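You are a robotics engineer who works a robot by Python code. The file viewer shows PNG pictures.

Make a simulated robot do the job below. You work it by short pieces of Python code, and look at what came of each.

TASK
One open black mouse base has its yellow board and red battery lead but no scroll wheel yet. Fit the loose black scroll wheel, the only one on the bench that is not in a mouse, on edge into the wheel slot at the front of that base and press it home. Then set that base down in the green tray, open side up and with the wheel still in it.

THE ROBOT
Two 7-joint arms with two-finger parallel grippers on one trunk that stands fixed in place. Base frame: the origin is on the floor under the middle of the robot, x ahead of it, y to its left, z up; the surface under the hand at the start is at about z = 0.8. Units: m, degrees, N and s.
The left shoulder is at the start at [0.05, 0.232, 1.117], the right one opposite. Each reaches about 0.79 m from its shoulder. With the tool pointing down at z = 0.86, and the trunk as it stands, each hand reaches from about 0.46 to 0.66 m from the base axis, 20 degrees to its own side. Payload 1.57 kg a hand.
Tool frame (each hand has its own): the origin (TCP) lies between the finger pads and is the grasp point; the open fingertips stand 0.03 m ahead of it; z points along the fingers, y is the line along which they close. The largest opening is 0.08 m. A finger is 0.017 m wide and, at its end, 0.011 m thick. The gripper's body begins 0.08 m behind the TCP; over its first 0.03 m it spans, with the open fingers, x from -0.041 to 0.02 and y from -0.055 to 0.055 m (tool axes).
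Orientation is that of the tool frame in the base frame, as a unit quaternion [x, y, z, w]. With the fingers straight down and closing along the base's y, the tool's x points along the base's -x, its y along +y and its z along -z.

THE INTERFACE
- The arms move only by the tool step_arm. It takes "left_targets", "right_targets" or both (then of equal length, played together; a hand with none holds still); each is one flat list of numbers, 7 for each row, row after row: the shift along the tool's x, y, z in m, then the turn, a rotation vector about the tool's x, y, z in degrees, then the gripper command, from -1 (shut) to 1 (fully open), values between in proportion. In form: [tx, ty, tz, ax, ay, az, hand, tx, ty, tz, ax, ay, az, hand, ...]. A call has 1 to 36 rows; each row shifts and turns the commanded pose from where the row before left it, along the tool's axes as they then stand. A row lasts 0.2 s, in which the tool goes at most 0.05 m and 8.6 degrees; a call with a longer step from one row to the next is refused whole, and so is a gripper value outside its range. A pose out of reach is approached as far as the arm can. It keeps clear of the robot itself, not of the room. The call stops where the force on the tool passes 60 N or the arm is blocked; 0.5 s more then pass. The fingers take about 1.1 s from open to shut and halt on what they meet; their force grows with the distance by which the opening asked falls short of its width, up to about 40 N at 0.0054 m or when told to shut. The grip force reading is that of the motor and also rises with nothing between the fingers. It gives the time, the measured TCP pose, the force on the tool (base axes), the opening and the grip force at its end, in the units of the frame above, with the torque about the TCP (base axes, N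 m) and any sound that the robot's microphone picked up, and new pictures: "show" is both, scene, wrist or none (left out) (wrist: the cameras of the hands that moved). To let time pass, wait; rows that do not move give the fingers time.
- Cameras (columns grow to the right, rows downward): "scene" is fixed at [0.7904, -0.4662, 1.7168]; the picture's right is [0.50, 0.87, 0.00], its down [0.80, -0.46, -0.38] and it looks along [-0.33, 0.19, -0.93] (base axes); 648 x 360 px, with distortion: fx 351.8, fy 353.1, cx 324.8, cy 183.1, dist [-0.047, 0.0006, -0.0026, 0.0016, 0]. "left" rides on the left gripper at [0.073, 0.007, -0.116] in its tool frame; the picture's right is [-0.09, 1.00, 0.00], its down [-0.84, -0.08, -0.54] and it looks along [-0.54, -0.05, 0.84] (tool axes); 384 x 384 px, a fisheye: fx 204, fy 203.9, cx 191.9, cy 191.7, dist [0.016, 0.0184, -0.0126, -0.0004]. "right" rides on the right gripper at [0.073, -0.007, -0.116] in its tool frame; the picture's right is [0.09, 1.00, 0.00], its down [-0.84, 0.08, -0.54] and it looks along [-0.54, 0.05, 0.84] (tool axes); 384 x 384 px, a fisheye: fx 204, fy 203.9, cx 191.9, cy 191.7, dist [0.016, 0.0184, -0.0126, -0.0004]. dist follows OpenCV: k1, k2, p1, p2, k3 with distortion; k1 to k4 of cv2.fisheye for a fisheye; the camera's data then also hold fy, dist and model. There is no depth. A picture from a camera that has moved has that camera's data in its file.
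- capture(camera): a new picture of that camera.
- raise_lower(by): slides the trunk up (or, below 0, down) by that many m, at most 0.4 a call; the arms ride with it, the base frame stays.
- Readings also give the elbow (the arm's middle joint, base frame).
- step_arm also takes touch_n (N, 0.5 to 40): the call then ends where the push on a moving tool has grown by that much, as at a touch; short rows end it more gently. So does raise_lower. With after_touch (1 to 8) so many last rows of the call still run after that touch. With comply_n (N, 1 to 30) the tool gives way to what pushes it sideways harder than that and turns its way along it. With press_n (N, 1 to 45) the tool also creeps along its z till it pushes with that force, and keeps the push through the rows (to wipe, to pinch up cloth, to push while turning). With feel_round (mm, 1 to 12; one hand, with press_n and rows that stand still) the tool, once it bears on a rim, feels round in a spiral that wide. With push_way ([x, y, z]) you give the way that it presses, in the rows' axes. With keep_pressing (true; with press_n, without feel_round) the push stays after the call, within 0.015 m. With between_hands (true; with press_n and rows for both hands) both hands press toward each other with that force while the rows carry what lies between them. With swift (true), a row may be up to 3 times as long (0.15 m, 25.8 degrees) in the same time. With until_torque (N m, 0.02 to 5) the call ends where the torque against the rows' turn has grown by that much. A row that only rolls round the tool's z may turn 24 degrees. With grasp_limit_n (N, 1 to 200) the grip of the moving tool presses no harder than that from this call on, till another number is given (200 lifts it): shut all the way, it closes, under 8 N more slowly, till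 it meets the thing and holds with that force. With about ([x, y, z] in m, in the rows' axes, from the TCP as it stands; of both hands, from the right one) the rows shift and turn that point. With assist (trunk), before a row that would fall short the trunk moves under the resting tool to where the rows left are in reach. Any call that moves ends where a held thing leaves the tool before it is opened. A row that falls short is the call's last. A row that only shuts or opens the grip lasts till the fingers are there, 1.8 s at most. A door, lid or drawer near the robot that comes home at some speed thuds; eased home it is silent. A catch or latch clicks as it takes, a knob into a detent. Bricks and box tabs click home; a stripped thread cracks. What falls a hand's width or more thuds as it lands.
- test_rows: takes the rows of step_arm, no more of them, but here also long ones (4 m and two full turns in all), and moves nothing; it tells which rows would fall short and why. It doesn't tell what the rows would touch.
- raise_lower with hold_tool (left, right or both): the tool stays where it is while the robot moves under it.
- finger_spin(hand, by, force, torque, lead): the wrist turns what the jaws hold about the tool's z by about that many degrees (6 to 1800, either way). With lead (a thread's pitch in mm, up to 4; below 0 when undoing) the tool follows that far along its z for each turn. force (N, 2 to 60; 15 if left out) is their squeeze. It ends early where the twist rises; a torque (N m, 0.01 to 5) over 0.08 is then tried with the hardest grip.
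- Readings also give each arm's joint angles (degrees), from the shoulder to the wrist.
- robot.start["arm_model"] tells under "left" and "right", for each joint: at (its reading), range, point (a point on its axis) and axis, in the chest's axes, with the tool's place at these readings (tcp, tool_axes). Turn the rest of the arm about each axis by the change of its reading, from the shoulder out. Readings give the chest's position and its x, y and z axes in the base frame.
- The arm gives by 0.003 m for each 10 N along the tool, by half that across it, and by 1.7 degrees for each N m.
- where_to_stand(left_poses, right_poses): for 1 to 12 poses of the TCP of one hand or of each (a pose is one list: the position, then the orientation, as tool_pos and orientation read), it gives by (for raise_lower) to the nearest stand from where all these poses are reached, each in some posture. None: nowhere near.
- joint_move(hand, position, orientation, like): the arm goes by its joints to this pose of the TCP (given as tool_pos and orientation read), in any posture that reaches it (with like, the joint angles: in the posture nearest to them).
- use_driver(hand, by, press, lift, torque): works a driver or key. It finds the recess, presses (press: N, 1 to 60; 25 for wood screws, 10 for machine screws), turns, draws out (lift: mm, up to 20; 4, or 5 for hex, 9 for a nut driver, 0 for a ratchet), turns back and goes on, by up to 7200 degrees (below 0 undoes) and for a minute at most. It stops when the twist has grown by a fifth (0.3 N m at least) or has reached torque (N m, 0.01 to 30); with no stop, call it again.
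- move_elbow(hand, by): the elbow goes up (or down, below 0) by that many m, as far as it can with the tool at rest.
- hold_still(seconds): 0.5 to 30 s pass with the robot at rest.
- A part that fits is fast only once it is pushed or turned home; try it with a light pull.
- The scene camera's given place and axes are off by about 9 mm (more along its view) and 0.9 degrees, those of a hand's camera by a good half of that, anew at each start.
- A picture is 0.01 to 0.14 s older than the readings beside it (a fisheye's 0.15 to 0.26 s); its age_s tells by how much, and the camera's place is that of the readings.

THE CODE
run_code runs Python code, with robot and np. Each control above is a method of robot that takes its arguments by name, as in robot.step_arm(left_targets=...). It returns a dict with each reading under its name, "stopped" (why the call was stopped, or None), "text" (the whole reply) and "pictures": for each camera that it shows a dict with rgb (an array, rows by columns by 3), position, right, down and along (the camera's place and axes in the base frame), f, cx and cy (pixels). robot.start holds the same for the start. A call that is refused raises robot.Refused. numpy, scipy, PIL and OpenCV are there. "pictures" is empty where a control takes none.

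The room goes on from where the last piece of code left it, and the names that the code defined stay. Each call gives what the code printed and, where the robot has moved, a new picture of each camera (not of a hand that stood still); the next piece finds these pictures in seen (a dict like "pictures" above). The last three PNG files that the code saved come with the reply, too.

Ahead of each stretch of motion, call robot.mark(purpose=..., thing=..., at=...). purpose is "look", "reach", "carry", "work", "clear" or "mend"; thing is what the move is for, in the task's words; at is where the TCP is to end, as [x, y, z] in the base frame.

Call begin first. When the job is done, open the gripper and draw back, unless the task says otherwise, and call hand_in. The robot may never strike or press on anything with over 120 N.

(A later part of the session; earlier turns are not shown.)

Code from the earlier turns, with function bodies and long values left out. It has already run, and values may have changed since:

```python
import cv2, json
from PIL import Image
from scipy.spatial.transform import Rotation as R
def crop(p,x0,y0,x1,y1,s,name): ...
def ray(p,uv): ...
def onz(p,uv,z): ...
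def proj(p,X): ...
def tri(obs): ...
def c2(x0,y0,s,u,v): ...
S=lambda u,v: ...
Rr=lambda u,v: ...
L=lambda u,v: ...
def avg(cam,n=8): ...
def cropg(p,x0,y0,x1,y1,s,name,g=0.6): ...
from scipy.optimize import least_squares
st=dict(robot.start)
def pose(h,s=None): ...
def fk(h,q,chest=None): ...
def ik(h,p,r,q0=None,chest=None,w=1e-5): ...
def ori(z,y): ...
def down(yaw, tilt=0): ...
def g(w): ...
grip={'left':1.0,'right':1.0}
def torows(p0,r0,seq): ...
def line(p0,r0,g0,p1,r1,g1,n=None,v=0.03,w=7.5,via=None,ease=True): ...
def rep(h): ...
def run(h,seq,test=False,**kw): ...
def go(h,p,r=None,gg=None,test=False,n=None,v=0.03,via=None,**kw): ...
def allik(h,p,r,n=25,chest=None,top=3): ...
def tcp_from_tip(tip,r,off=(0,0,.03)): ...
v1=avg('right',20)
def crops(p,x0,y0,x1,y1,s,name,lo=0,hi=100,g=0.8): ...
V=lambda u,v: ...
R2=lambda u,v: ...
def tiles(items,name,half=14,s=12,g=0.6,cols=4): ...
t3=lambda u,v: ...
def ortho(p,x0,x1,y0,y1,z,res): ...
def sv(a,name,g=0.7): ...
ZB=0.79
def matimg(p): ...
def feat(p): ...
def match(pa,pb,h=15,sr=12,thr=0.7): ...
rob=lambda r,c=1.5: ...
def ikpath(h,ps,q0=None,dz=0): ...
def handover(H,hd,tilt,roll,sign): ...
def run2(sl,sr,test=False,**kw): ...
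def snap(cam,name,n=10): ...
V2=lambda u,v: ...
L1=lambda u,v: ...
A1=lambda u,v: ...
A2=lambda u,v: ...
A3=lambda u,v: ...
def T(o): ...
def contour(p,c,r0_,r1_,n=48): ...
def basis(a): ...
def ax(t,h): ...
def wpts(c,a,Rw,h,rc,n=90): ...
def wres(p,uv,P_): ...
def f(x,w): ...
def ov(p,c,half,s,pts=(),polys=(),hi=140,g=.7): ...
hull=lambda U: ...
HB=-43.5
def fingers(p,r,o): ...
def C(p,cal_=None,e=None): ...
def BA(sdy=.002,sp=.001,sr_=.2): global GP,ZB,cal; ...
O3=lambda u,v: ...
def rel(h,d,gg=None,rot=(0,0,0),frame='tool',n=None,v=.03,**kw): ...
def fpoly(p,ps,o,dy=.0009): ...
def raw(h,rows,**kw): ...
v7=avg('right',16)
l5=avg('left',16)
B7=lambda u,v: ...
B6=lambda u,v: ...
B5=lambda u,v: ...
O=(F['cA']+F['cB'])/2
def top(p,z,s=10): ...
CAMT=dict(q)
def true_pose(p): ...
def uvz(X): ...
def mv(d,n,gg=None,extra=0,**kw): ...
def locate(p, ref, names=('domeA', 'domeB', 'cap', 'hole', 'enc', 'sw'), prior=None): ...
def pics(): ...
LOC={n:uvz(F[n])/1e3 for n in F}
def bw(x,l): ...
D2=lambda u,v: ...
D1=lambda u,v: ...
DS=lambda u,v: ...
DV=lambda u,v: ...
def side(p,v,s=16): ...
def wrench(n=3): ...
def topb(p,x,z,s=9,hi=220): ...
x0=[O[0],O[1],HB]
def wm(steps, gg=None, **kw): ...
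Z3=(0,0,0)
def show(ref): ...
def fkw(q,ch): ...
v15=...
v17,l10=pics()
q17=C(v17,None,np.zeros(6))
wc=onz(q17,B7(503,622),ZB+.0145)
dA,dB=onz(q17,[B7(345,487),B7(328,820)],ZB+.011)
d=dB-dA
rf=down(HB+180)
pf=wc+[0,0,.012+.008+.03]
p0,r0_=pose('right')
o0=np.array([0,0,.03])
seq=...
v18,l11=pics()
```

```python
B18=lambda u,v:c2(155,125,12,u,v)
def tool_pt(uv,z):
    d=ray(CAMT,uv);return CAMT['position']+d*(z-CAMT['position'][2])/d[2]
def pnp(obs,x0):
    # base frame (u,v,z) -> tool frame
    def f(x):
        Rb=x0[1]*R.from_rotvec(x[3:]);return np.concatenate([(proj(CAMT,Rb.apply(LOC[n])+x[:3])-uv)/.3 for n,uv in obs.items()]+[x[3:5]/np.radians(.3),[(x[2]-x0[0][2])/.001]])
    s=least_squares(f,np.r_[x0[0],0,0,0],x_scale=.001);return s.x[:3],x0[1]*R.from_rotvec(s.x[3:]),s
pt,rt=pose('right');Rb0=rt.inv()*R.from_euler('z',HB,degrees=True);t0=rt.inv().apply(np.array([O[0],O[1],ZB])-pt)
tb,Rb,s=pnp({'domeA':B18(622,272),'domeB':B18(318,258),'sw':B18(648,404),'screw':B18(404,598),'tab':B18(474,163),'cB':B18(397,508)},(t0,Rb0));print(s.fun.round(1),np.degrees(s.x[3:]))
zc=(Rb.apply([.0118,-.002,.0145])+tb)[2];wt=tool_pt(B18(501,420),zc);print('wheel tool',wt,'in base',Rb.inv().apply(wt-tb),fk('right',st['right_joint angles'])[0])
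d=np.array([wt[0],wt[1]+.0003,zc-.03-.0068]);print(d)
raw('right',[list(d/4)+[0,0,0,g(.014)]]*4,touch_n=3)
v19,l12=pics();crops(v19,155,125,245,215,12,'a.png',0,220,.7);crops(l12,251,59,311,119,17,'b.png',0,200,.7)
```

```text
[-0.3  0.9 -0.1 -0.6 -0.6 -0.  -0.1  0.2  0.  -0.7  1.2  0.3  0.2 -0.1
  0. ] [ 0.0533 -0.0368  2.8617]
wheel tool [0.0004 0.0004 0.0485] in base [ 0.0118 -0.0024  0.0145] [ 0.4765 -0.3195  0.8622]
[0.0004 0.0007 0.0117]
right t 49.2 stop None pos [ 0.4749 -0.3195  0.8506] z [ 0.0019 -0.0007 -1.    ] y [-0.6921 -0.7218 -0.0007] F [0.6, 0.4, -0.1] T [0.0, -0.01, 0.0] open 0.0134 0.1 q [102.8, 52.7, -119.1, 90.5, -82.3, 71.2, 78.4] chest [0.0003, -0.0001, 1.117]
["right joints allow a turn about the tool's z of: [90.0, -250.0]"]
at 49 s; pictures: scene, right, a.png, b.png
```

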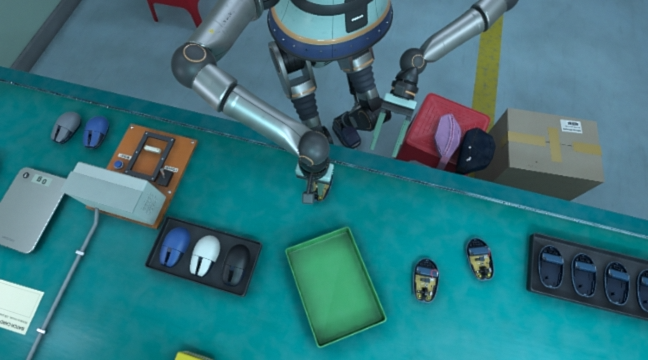

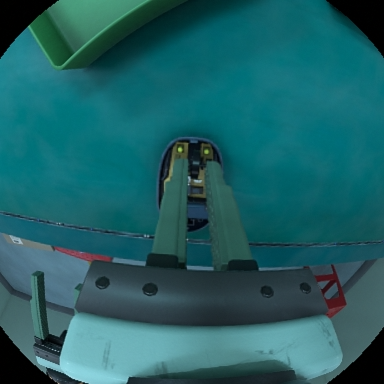

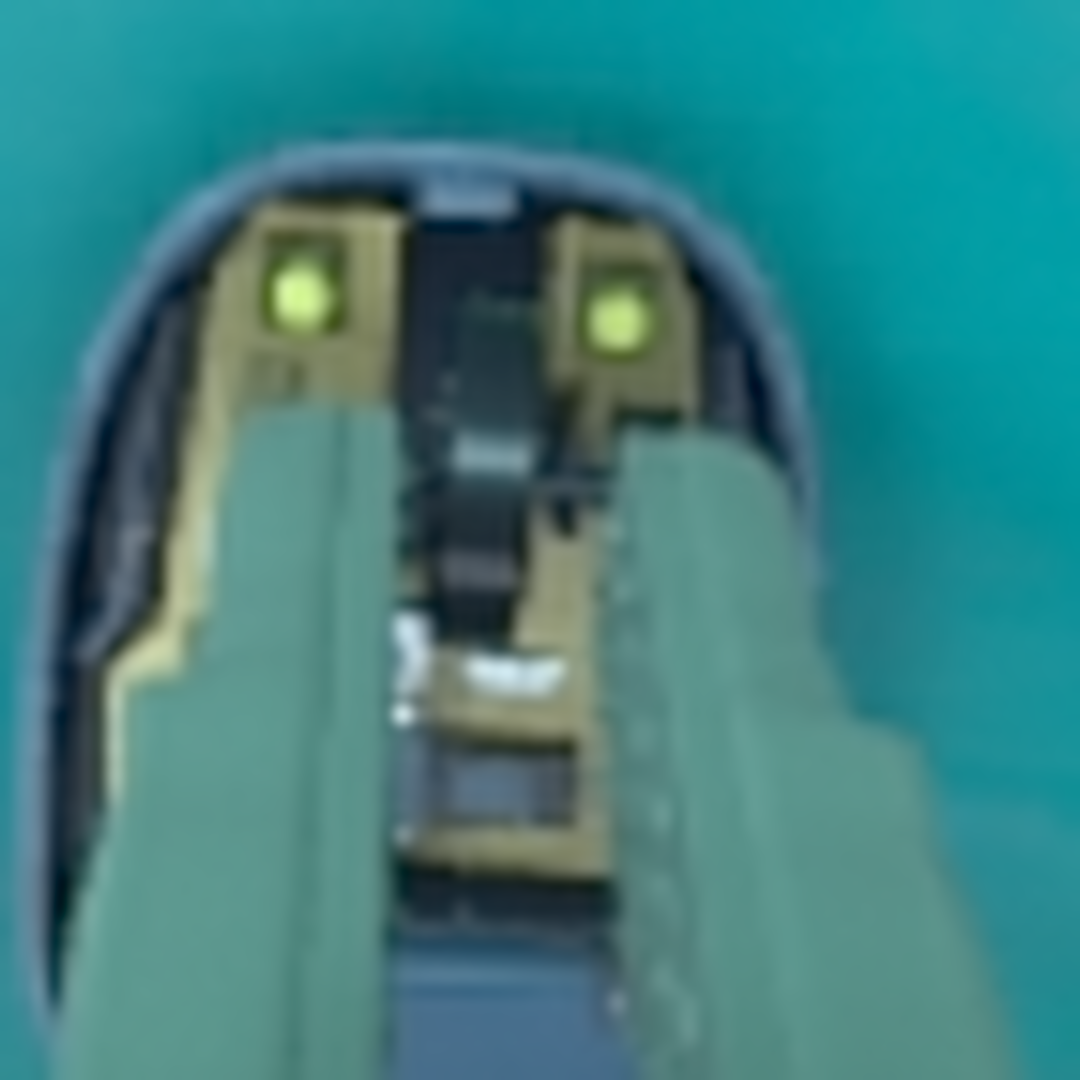

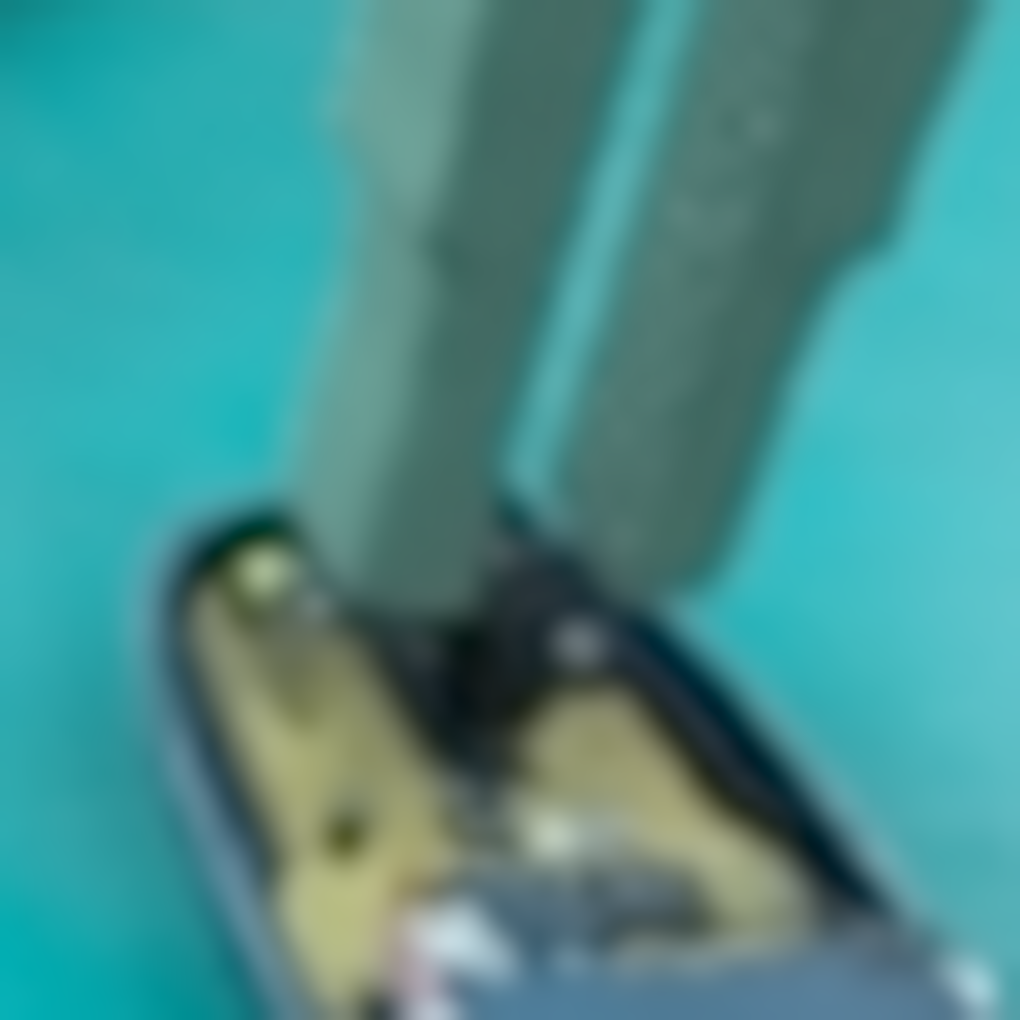

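```python
off=np.array([0,0,.037])
raw('right',[[0,-.0013,0,0,0,-1.,g(.014)],[0]*6+[-1]])
raw('right',[[0]*6+[-1]]) if st['right_finger_force']<20 else None
v20,_=pics()
robot.mark(purpose='work',thing='scroll wheel, pressed home in the wheel slot',at=(pose('right')[0]-[0,0,.001]).tolist())
raw('right',[[0,0,.001,0,0,0,-1]]*4+[[0]*6+[-1]]*3);wrench(0)
v21,l13=pics();crops(v20,155,125,245,215,12,'a.png',0,220,.7);crops(v21,155,125,245,215,12,'b.png',0,220,.7)
```

```text
right t 50.4 stop None pos [ 0.4764 -0.3198  0.85  ] z [ 0.0011 -0.0026 -1.    ] y [-0.6796 -0.7335  0.0011] F [0.2, 0.8, -1.0] T [0.0, 0.0, 0.04] open 0.0059 24.6 q [102.6, 52.5, -119.0, 90.1, -82.2, 71.2, 77.2] chest [0.0003, -0.0001, 1.117]
["right joints allow a turn about the tool's z of: [90.0, -250.0]"]
right t 51.9 stop None pos [ 0.4767 -0.3195  0.8496] z [ 0.0023 -0.0052 -1.    ] y [-0.6796 -0.7335  0.0023] F [-1.4, -0.9, 8.9] T [-0.03, 0.08, 0.0] open 0.0059 24.7 q [102.4, 52.3, -118.9, 89.9, -82.3, 71.2, 77.2] chest [0.0002, 0.0011, 1.1165]
["right joints allow a turn about the tool's z of: [90.0, -250.0]"]
[[-1.4, -0.9, 8.9]] [[-0.03, 0.08, 0.0]]
F uvz -0.39600500129282357 -1.616533339882314 8.9 T about wheel centre -0.016293728613950693 0.024443248259436112 0.00034392446354678126 -> bears at u,v mm -2.7464323887006863 -1.8307560240394039
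at 52 s; pictures: scene, right, a.png, b.png
```

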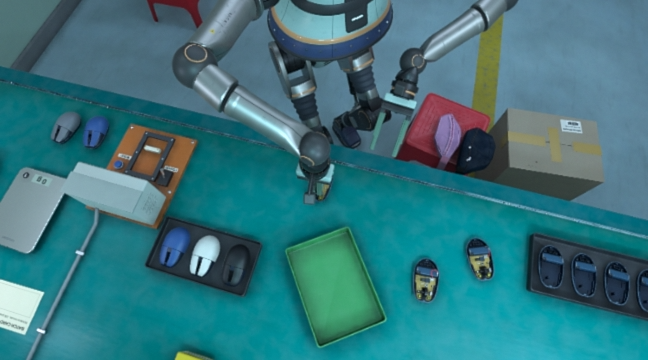

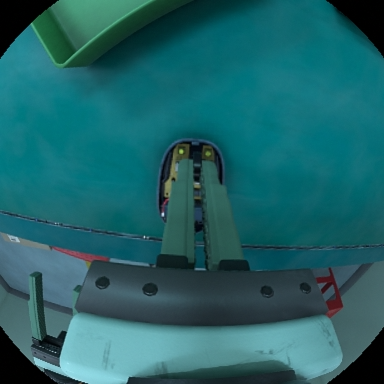

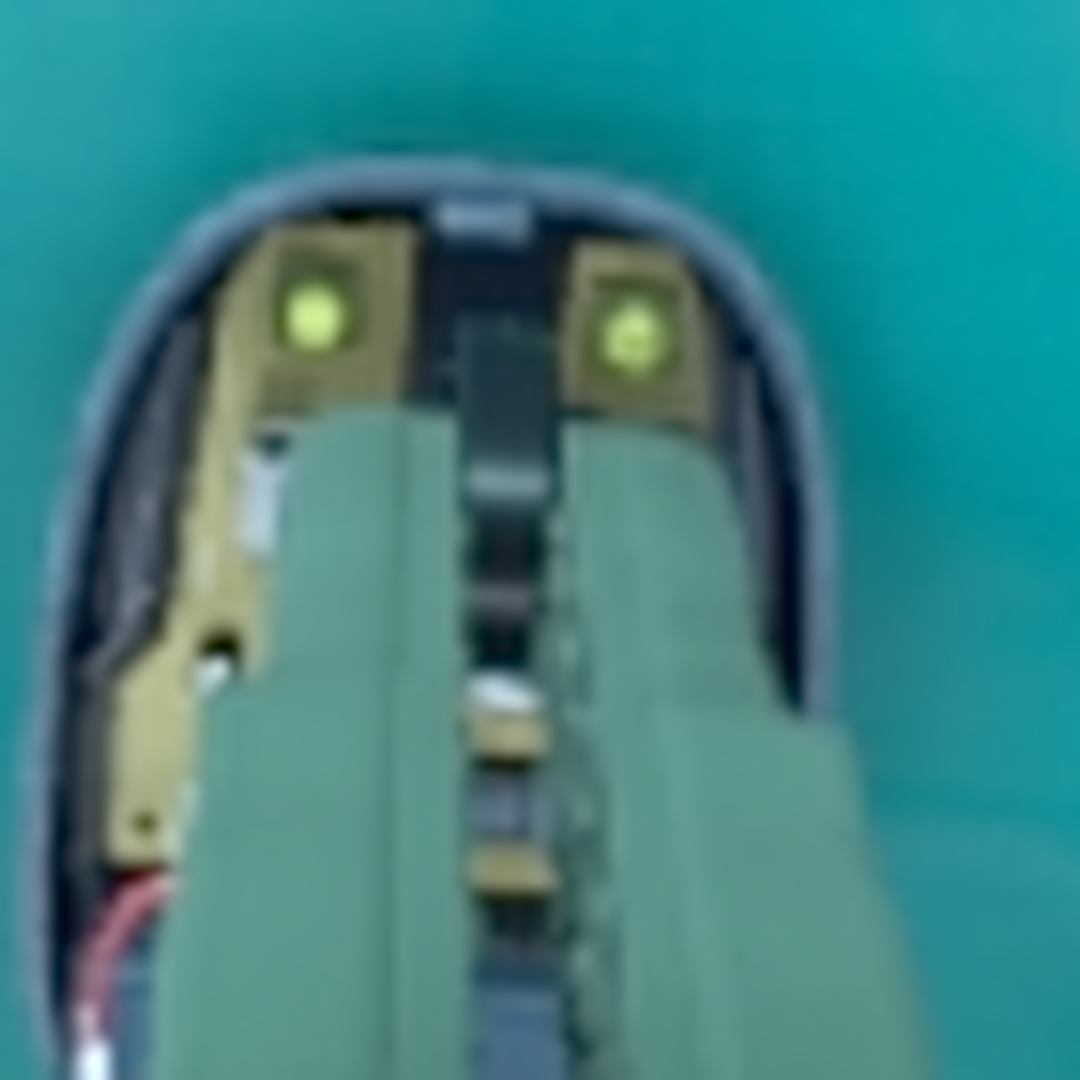

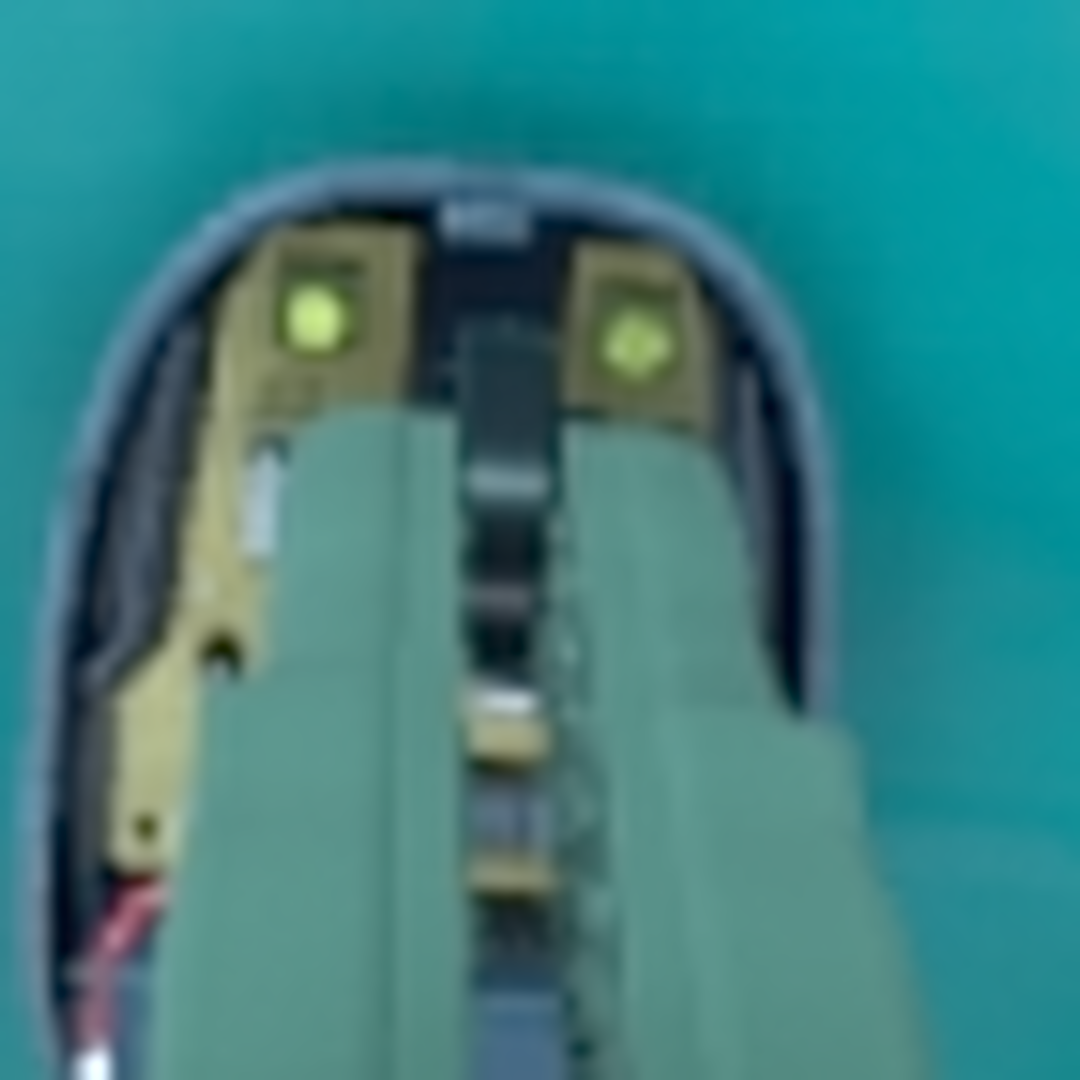

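```python
def domes(p,guess=((315,320),(635,342))):
    a=np.asarray(p['rgb'],float);out=[]
    for g_ in guess:
        u,v=B18(*g_)
        for it in range(4):
            Y,X=np.mgrid[0:384,0:384];m=(np.hypot(X-u,Y-v)<5)*np.clip(a[...,1]-120,0,None);u,v=(m*X).sum()/m.sum(),(m*Y).sum()/m.sum()
        out.append((u,v))
    return np.round(out,2).ravel()
print(domes(v20),domes(v21))
raw('right',[[0,0,-.0016,0,0,0,-1]]*2+[[0,-.0008,0,0,0,0,-1]]*4+[[0]*6+[-1]]*2);wrench(0)
v22,l14=pics();print(domes(v22));crops(v22,155,125,245,215,12,'a.png',0,220,.7)
```

```text
[180.71 151.05 207.16 152.43] [180.79 151.1  207.44 153.36]
right t 53.9 stop None pos [ 0.4788 -0.3182  0.8499] z [ 0.0004 -0.0045 -1.    ] y [-0.6783 -0.7348  0.003 ] F [-0.7, -0.4, 3.8] T [0.01, 0.04, -0.01] open 0.0059 24.1 q [102.3, 51.9, -118.8, 89.3, -82.0, 71.4, 77.1] chest [0.0005, 0.0009, 1.1165]
["right joints allow a turn about the tool's z of: [90.0, -250.0]"]
[[-0.7, -0.4, 3.8]] [[0.01, 0.04, -0.01]]
F uvz -0.23242022943109952 -0.7719979513905426 3.8 T about wheel centre 0.008698260549749546 0.027771690323131776 -0.009878594802964588 -> bears at u,v mm -7.308339558718888 2.2890159341446172
[180.77 151.36 207.47 153.33]
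at 54 s; pictures: scene, a.png
```

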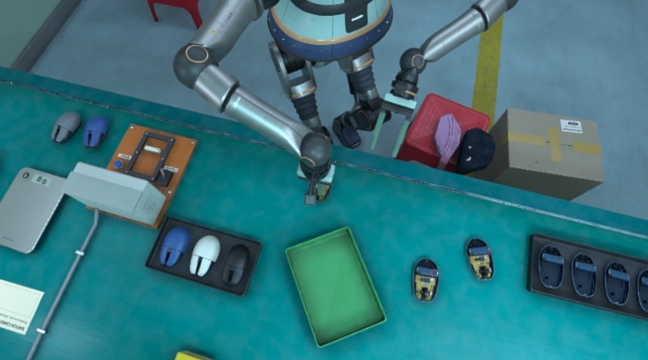

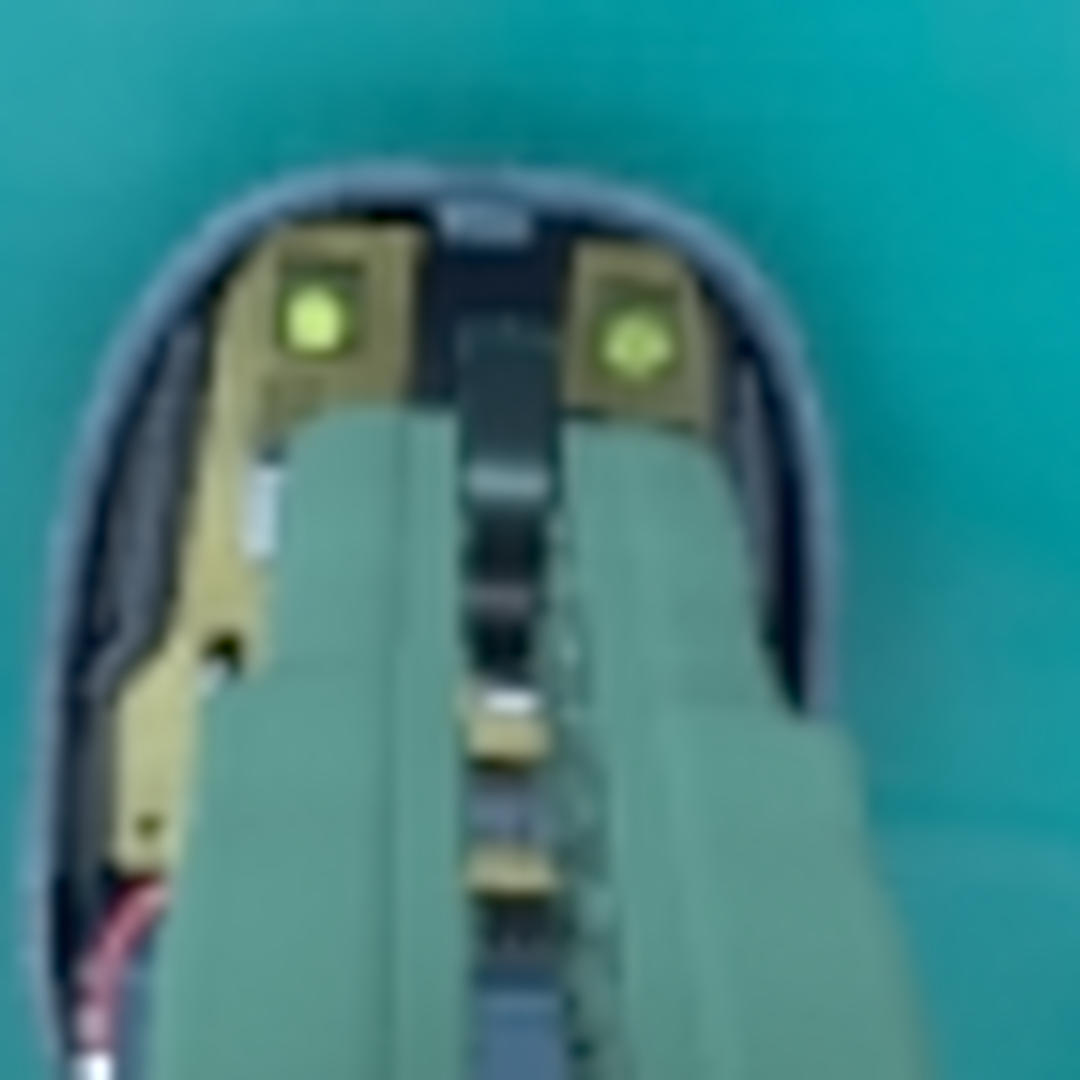

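```python
raw('right',[[0,0,.0014,0,0,0,-1]]*4+[[0]*6+[-1]]*2);wrench(0)
v23,l15=pics();print(domes(v23));crops(v23,155,125,245,215,12,'a.png',0,220,.7)
raw('right',[[0,0,-.002,0,0,0,-1]]*3+[[0,0,-.0012,0,0,0,-1]]*3+[[0]*6+[-1]]*2);wrench(0)
v24,l16=pics();print(domes(v24));crops(v24,155,125,245,215,12,'b.png',0,220,.7)
Image.fromarray(np.hstack([ov(p,(284,108),42,8,hi=200) for p in (l15,l16)])).save('c.png')
```

```text
right t 55.2 stop None pos [ 0.4792 -0.3178  0.8492] z [ 0.0015 -0.007  -1.    ] y [-0.6796 -0.7335  0.0041] F [-2.9, -2.6, 12.3] T [-0.06, 0.11, 0.02] open 0.0058 24.8 q [102.1, 51.7, -118.7, 89.2, -82.2, 71.3, 77.1] chest [-0.0002, 0.0012, 1.1165]
["right joints allow a turn about the tool's z of: [90.0, -250.0]"]
[[-2.9, -2.6, 12.3]] [[-0.06, 0.11, 0.02]]
F uvz -0.3138637791318729 -3.8822016341438337 12.3 T about wheel centre 0.026241716159273242 0.029590953514461556 0.020903607503607504 -> bears at u,v mm -2.4057685784115086 2.133472858477499
[180.77 151.48 207.38 153.27]
right t 56.9 stop None pos [ 0.4785 -0.3174  0.8544] z [ 0.0037 -0.0015 -1.    ] y [-0.6796 -0.7335 -0.0015] F [0.2, 0.3, 0.1] T [0.0, 0.02, 0.01] open 0.0058 24.0 q [102.6, 52.1, -118.4, 89.6, -82.0, 71.8, 77.1] chest [-0.0003, 0.0004, 1.1171]
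["right joints allow a turn about the tool's z of: [90.0, -250.0]"]
[[0.2, 0.3, 0.1]] [[0.0, 0.02, 0.01]]
F uvz -0.06143149850566861 0.3552832264424371 0.1 T about wheel centre -0.026918032010696768 0.01224825357637678 0.009947859078590787 -> bears at u,v mm -122.4825357637678 -269.18032010696766
[179.68 149.99 206.17 151.72]
at 57 s; pictures: scene, right, a.png, b.png, c.png
```

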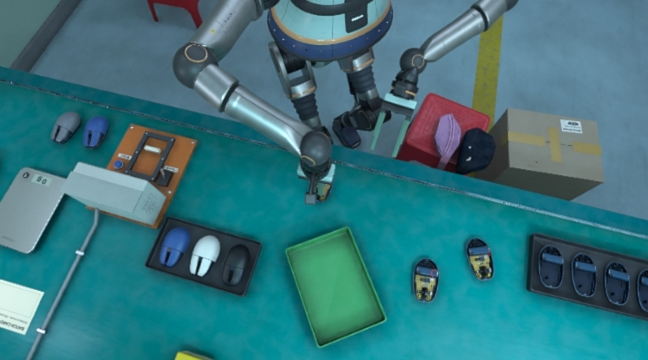

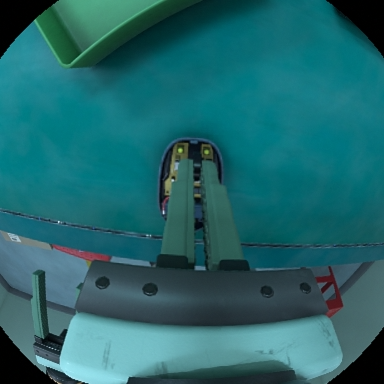

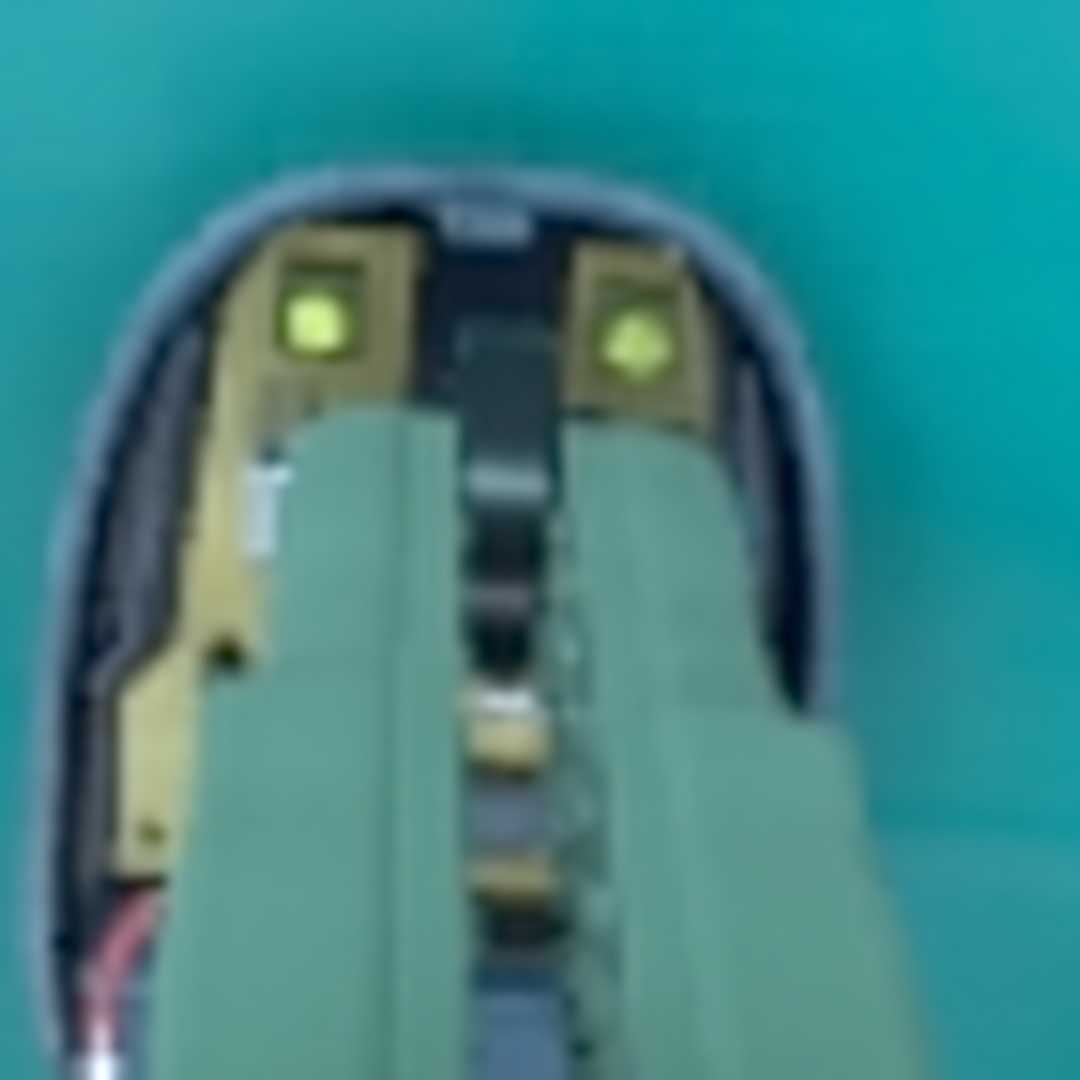

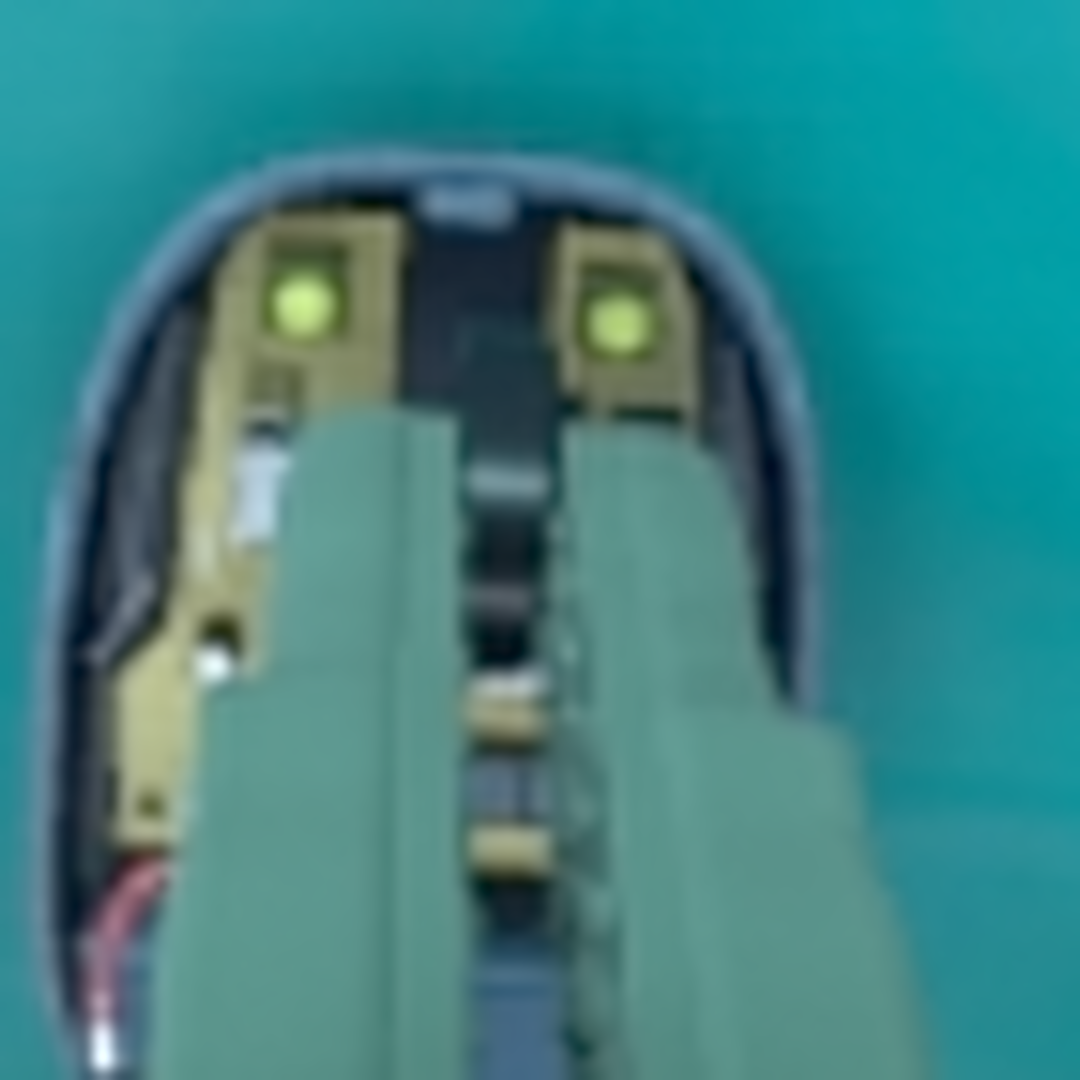

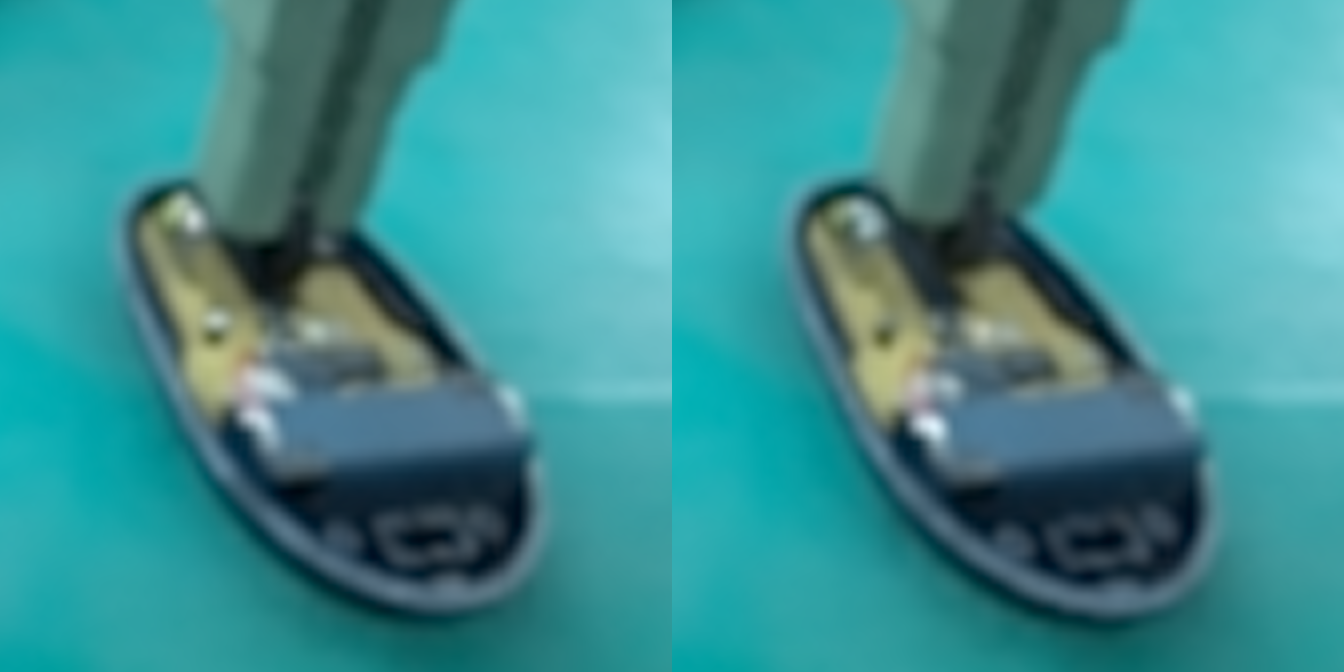

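```python
def topfull(p,x,z,s=7):
    us=np.arange(-80,45,1/s)/1e3;vs=np.arange(-40,40,1/s)/1e3;U,V_=np.meshgrid(us,vs)
    X=bw(x,np.stack([U.ravel(),V_.ravel(),np.full(U.size,z)],1))
    uv=proj(C(p),X).astype(np.float32).reshape(*U.shape,2)
    a=cv2.remap(np.asarray(p['rgb'],np.float32),uv[...,0],uv[...,1],cv2.INTER_CUBIC)
    a=(255*(a/220).clip(0,1)**.6).astype(np.uint8).copy()
    for u in range(-70,41,10):
        cv2.putText(a,str(u),((u+80)*s-10,12),0,.4,(255,0,0))
        for v in range(-30,31,10): cv2.circle(a,((u+80)*s,(v+40)*s),1,(255,0,0),-1)
    return a
lC=avg('left',12);lC.update(cam='left',pose=pose('left'),e=l5['e'])
q24=C(v24,None,np.zeros(6));ob={'domeA':B18(620,326),'domeB':B18(302,305),'tab':B18(467,205),'cap':B18(213,663),'hole':B18(150,802)}
s=least_squares(lambda x:np.concatenate([proj(q24,bw(x,LOC[n]))-uv for n,uv in ob.items()]),x0);xb=s.x;print(x0,xb,s.fun.round(1))
Image.fromarray(np.vstack([topfull(v1,x0,.0095),topfull(lC,xb,.0095)])).save('a.png')
for tl in (56,50,62):
    rl=down(180+xb[2],-tl);plg=tcp_from_tip(bw(xb,[-.033,0,.0015]),rl,(-.0085,0,.03));ikpath('left',[(plg,rl)]);go('left',plg,rl,test=True)
```

```text
[np.float64(0.46525548723995314), np.float64(-0.31220800612912436), -43.5] [  0.4814  -0.2994 -70.7654] [ -3.8   7.6   1.   -4.5   3.5   3.3 -15.2 -11.3  15.6   6.9]
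   left [  81.  -11. -116.   66. -122.   10.   38.] 0.0 elbow [0.33 0.16 1.07] rot 21
every row is in reach
   left [  80.  -12. -110.   63. -103.   20.   15.] 0.0 elbow [0.33 0.15 1.06] rot 21
every row is in reach
   left [  72.   -6. -107.   67. -139.   10.   40.] 0.0 elbow [0.33 0.18 1.02] rot 21
every row is in reach
at 57 s; pictures: scene, a.png
```

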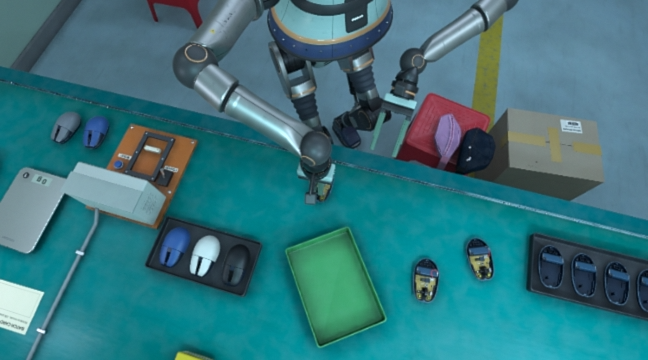

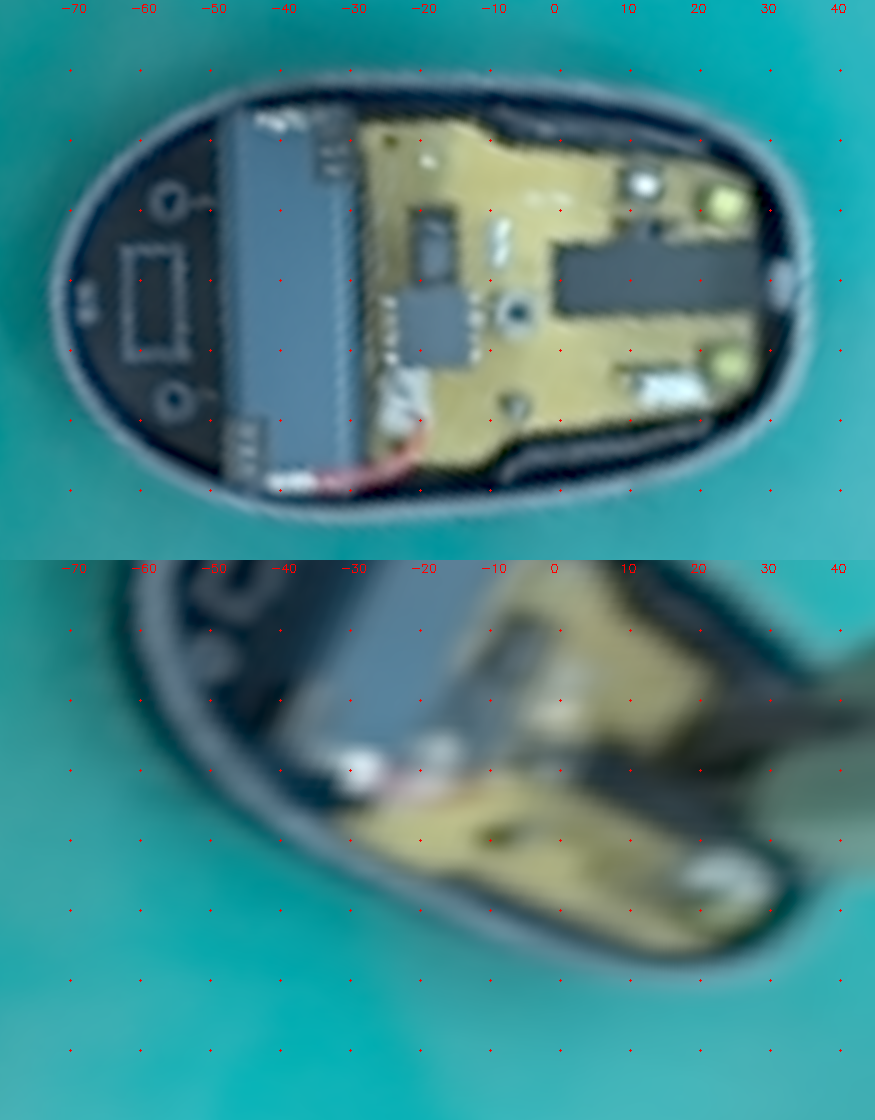

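```python
ob.pop('hole')
s=least_squares(lambda x:np.concatenate([proj(q24,bw(x,LOC[n]))-uv for n,uv in ob.items()]),x0);xb=s.x;print(xb,s.fun.round(1))
Image.fromarray(topfull(lC,xb,.0095)).save('a.png')
assert abs(xb[2]+41)<4
rl=down(180+xb[2]-1.5,-58);plg=tcp_from_tip(bw(xb,[-.029,.002,.0015]),rl,(-.0085,0,.03))
sl=line(*pose('left'),grip['left'],plg+[0,0,.016]-.008*ax(90,xb[2]),rl,1.,n=12,via=[plg+[-.03,.05,.045]])
p0,r0_=pose('right');sr=line(p0,r0_,-1,p0+[0,0,.014],r0_,-1,n=4);sr+=[sr[-1]]*8
if 'every row' in run2(sl,sr,True):
    robot.mark(purpose='reach',thing='open mouse base, to steady it while the wheel is pressed home',at=plg.tolist())
    run2(sl,sr)
    def pics():
        a=avg('right',12);a.update(cam='right',pose=pose('right'));b=avg('left',12);b.update(cam='left',pose=pose('left'));return a,b
    v25,l17=pics();crops(l17,125,90,265,230,8,'b.png',0,220,.7);crops(v25,155,125,245,215,12,'c.png',0,220,.7)
```

```text
[  0.4721  -0.3083 -40.0475] [-0.  -0.1  0.1 -0.2  0.   0.  -0.1  0.3]
every row is in reach
left t 59.8 stop None pos [ 0.4306 -0.2698  0.8392] z [ 0.6353 -0.5608 -0.5309] y [-0.6623 -0.7492 -0.0011] F [1.3, -0.2, 0.0] T [0.01, -0.02, 0.0] open 0.0778 0.0 q [73.4, -18.0, -107.8, 74.7, -163.9, 52.6, 85.7] chest [-0.0001, 0.0003, 1.1177]
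right t 59.8 stop None pos [ 0.479  -0.3169  0.8682] z [ 0.0037 -0.0015 -1.    ] y [-0.6796 -0.7335 -0.0015] F [-0.9, 1.2, -1.0] T [-0.01, 0.03, 0.01] open 0.0058 24.4 q [103.9, 52.3, -117.7, 90.0, -81.4, 73.5, 77.2] chest [-0.0001, 0.0003, 1.1177]
at 60 s; pictures: scene, right, left, a.png, b.png, c.png
```

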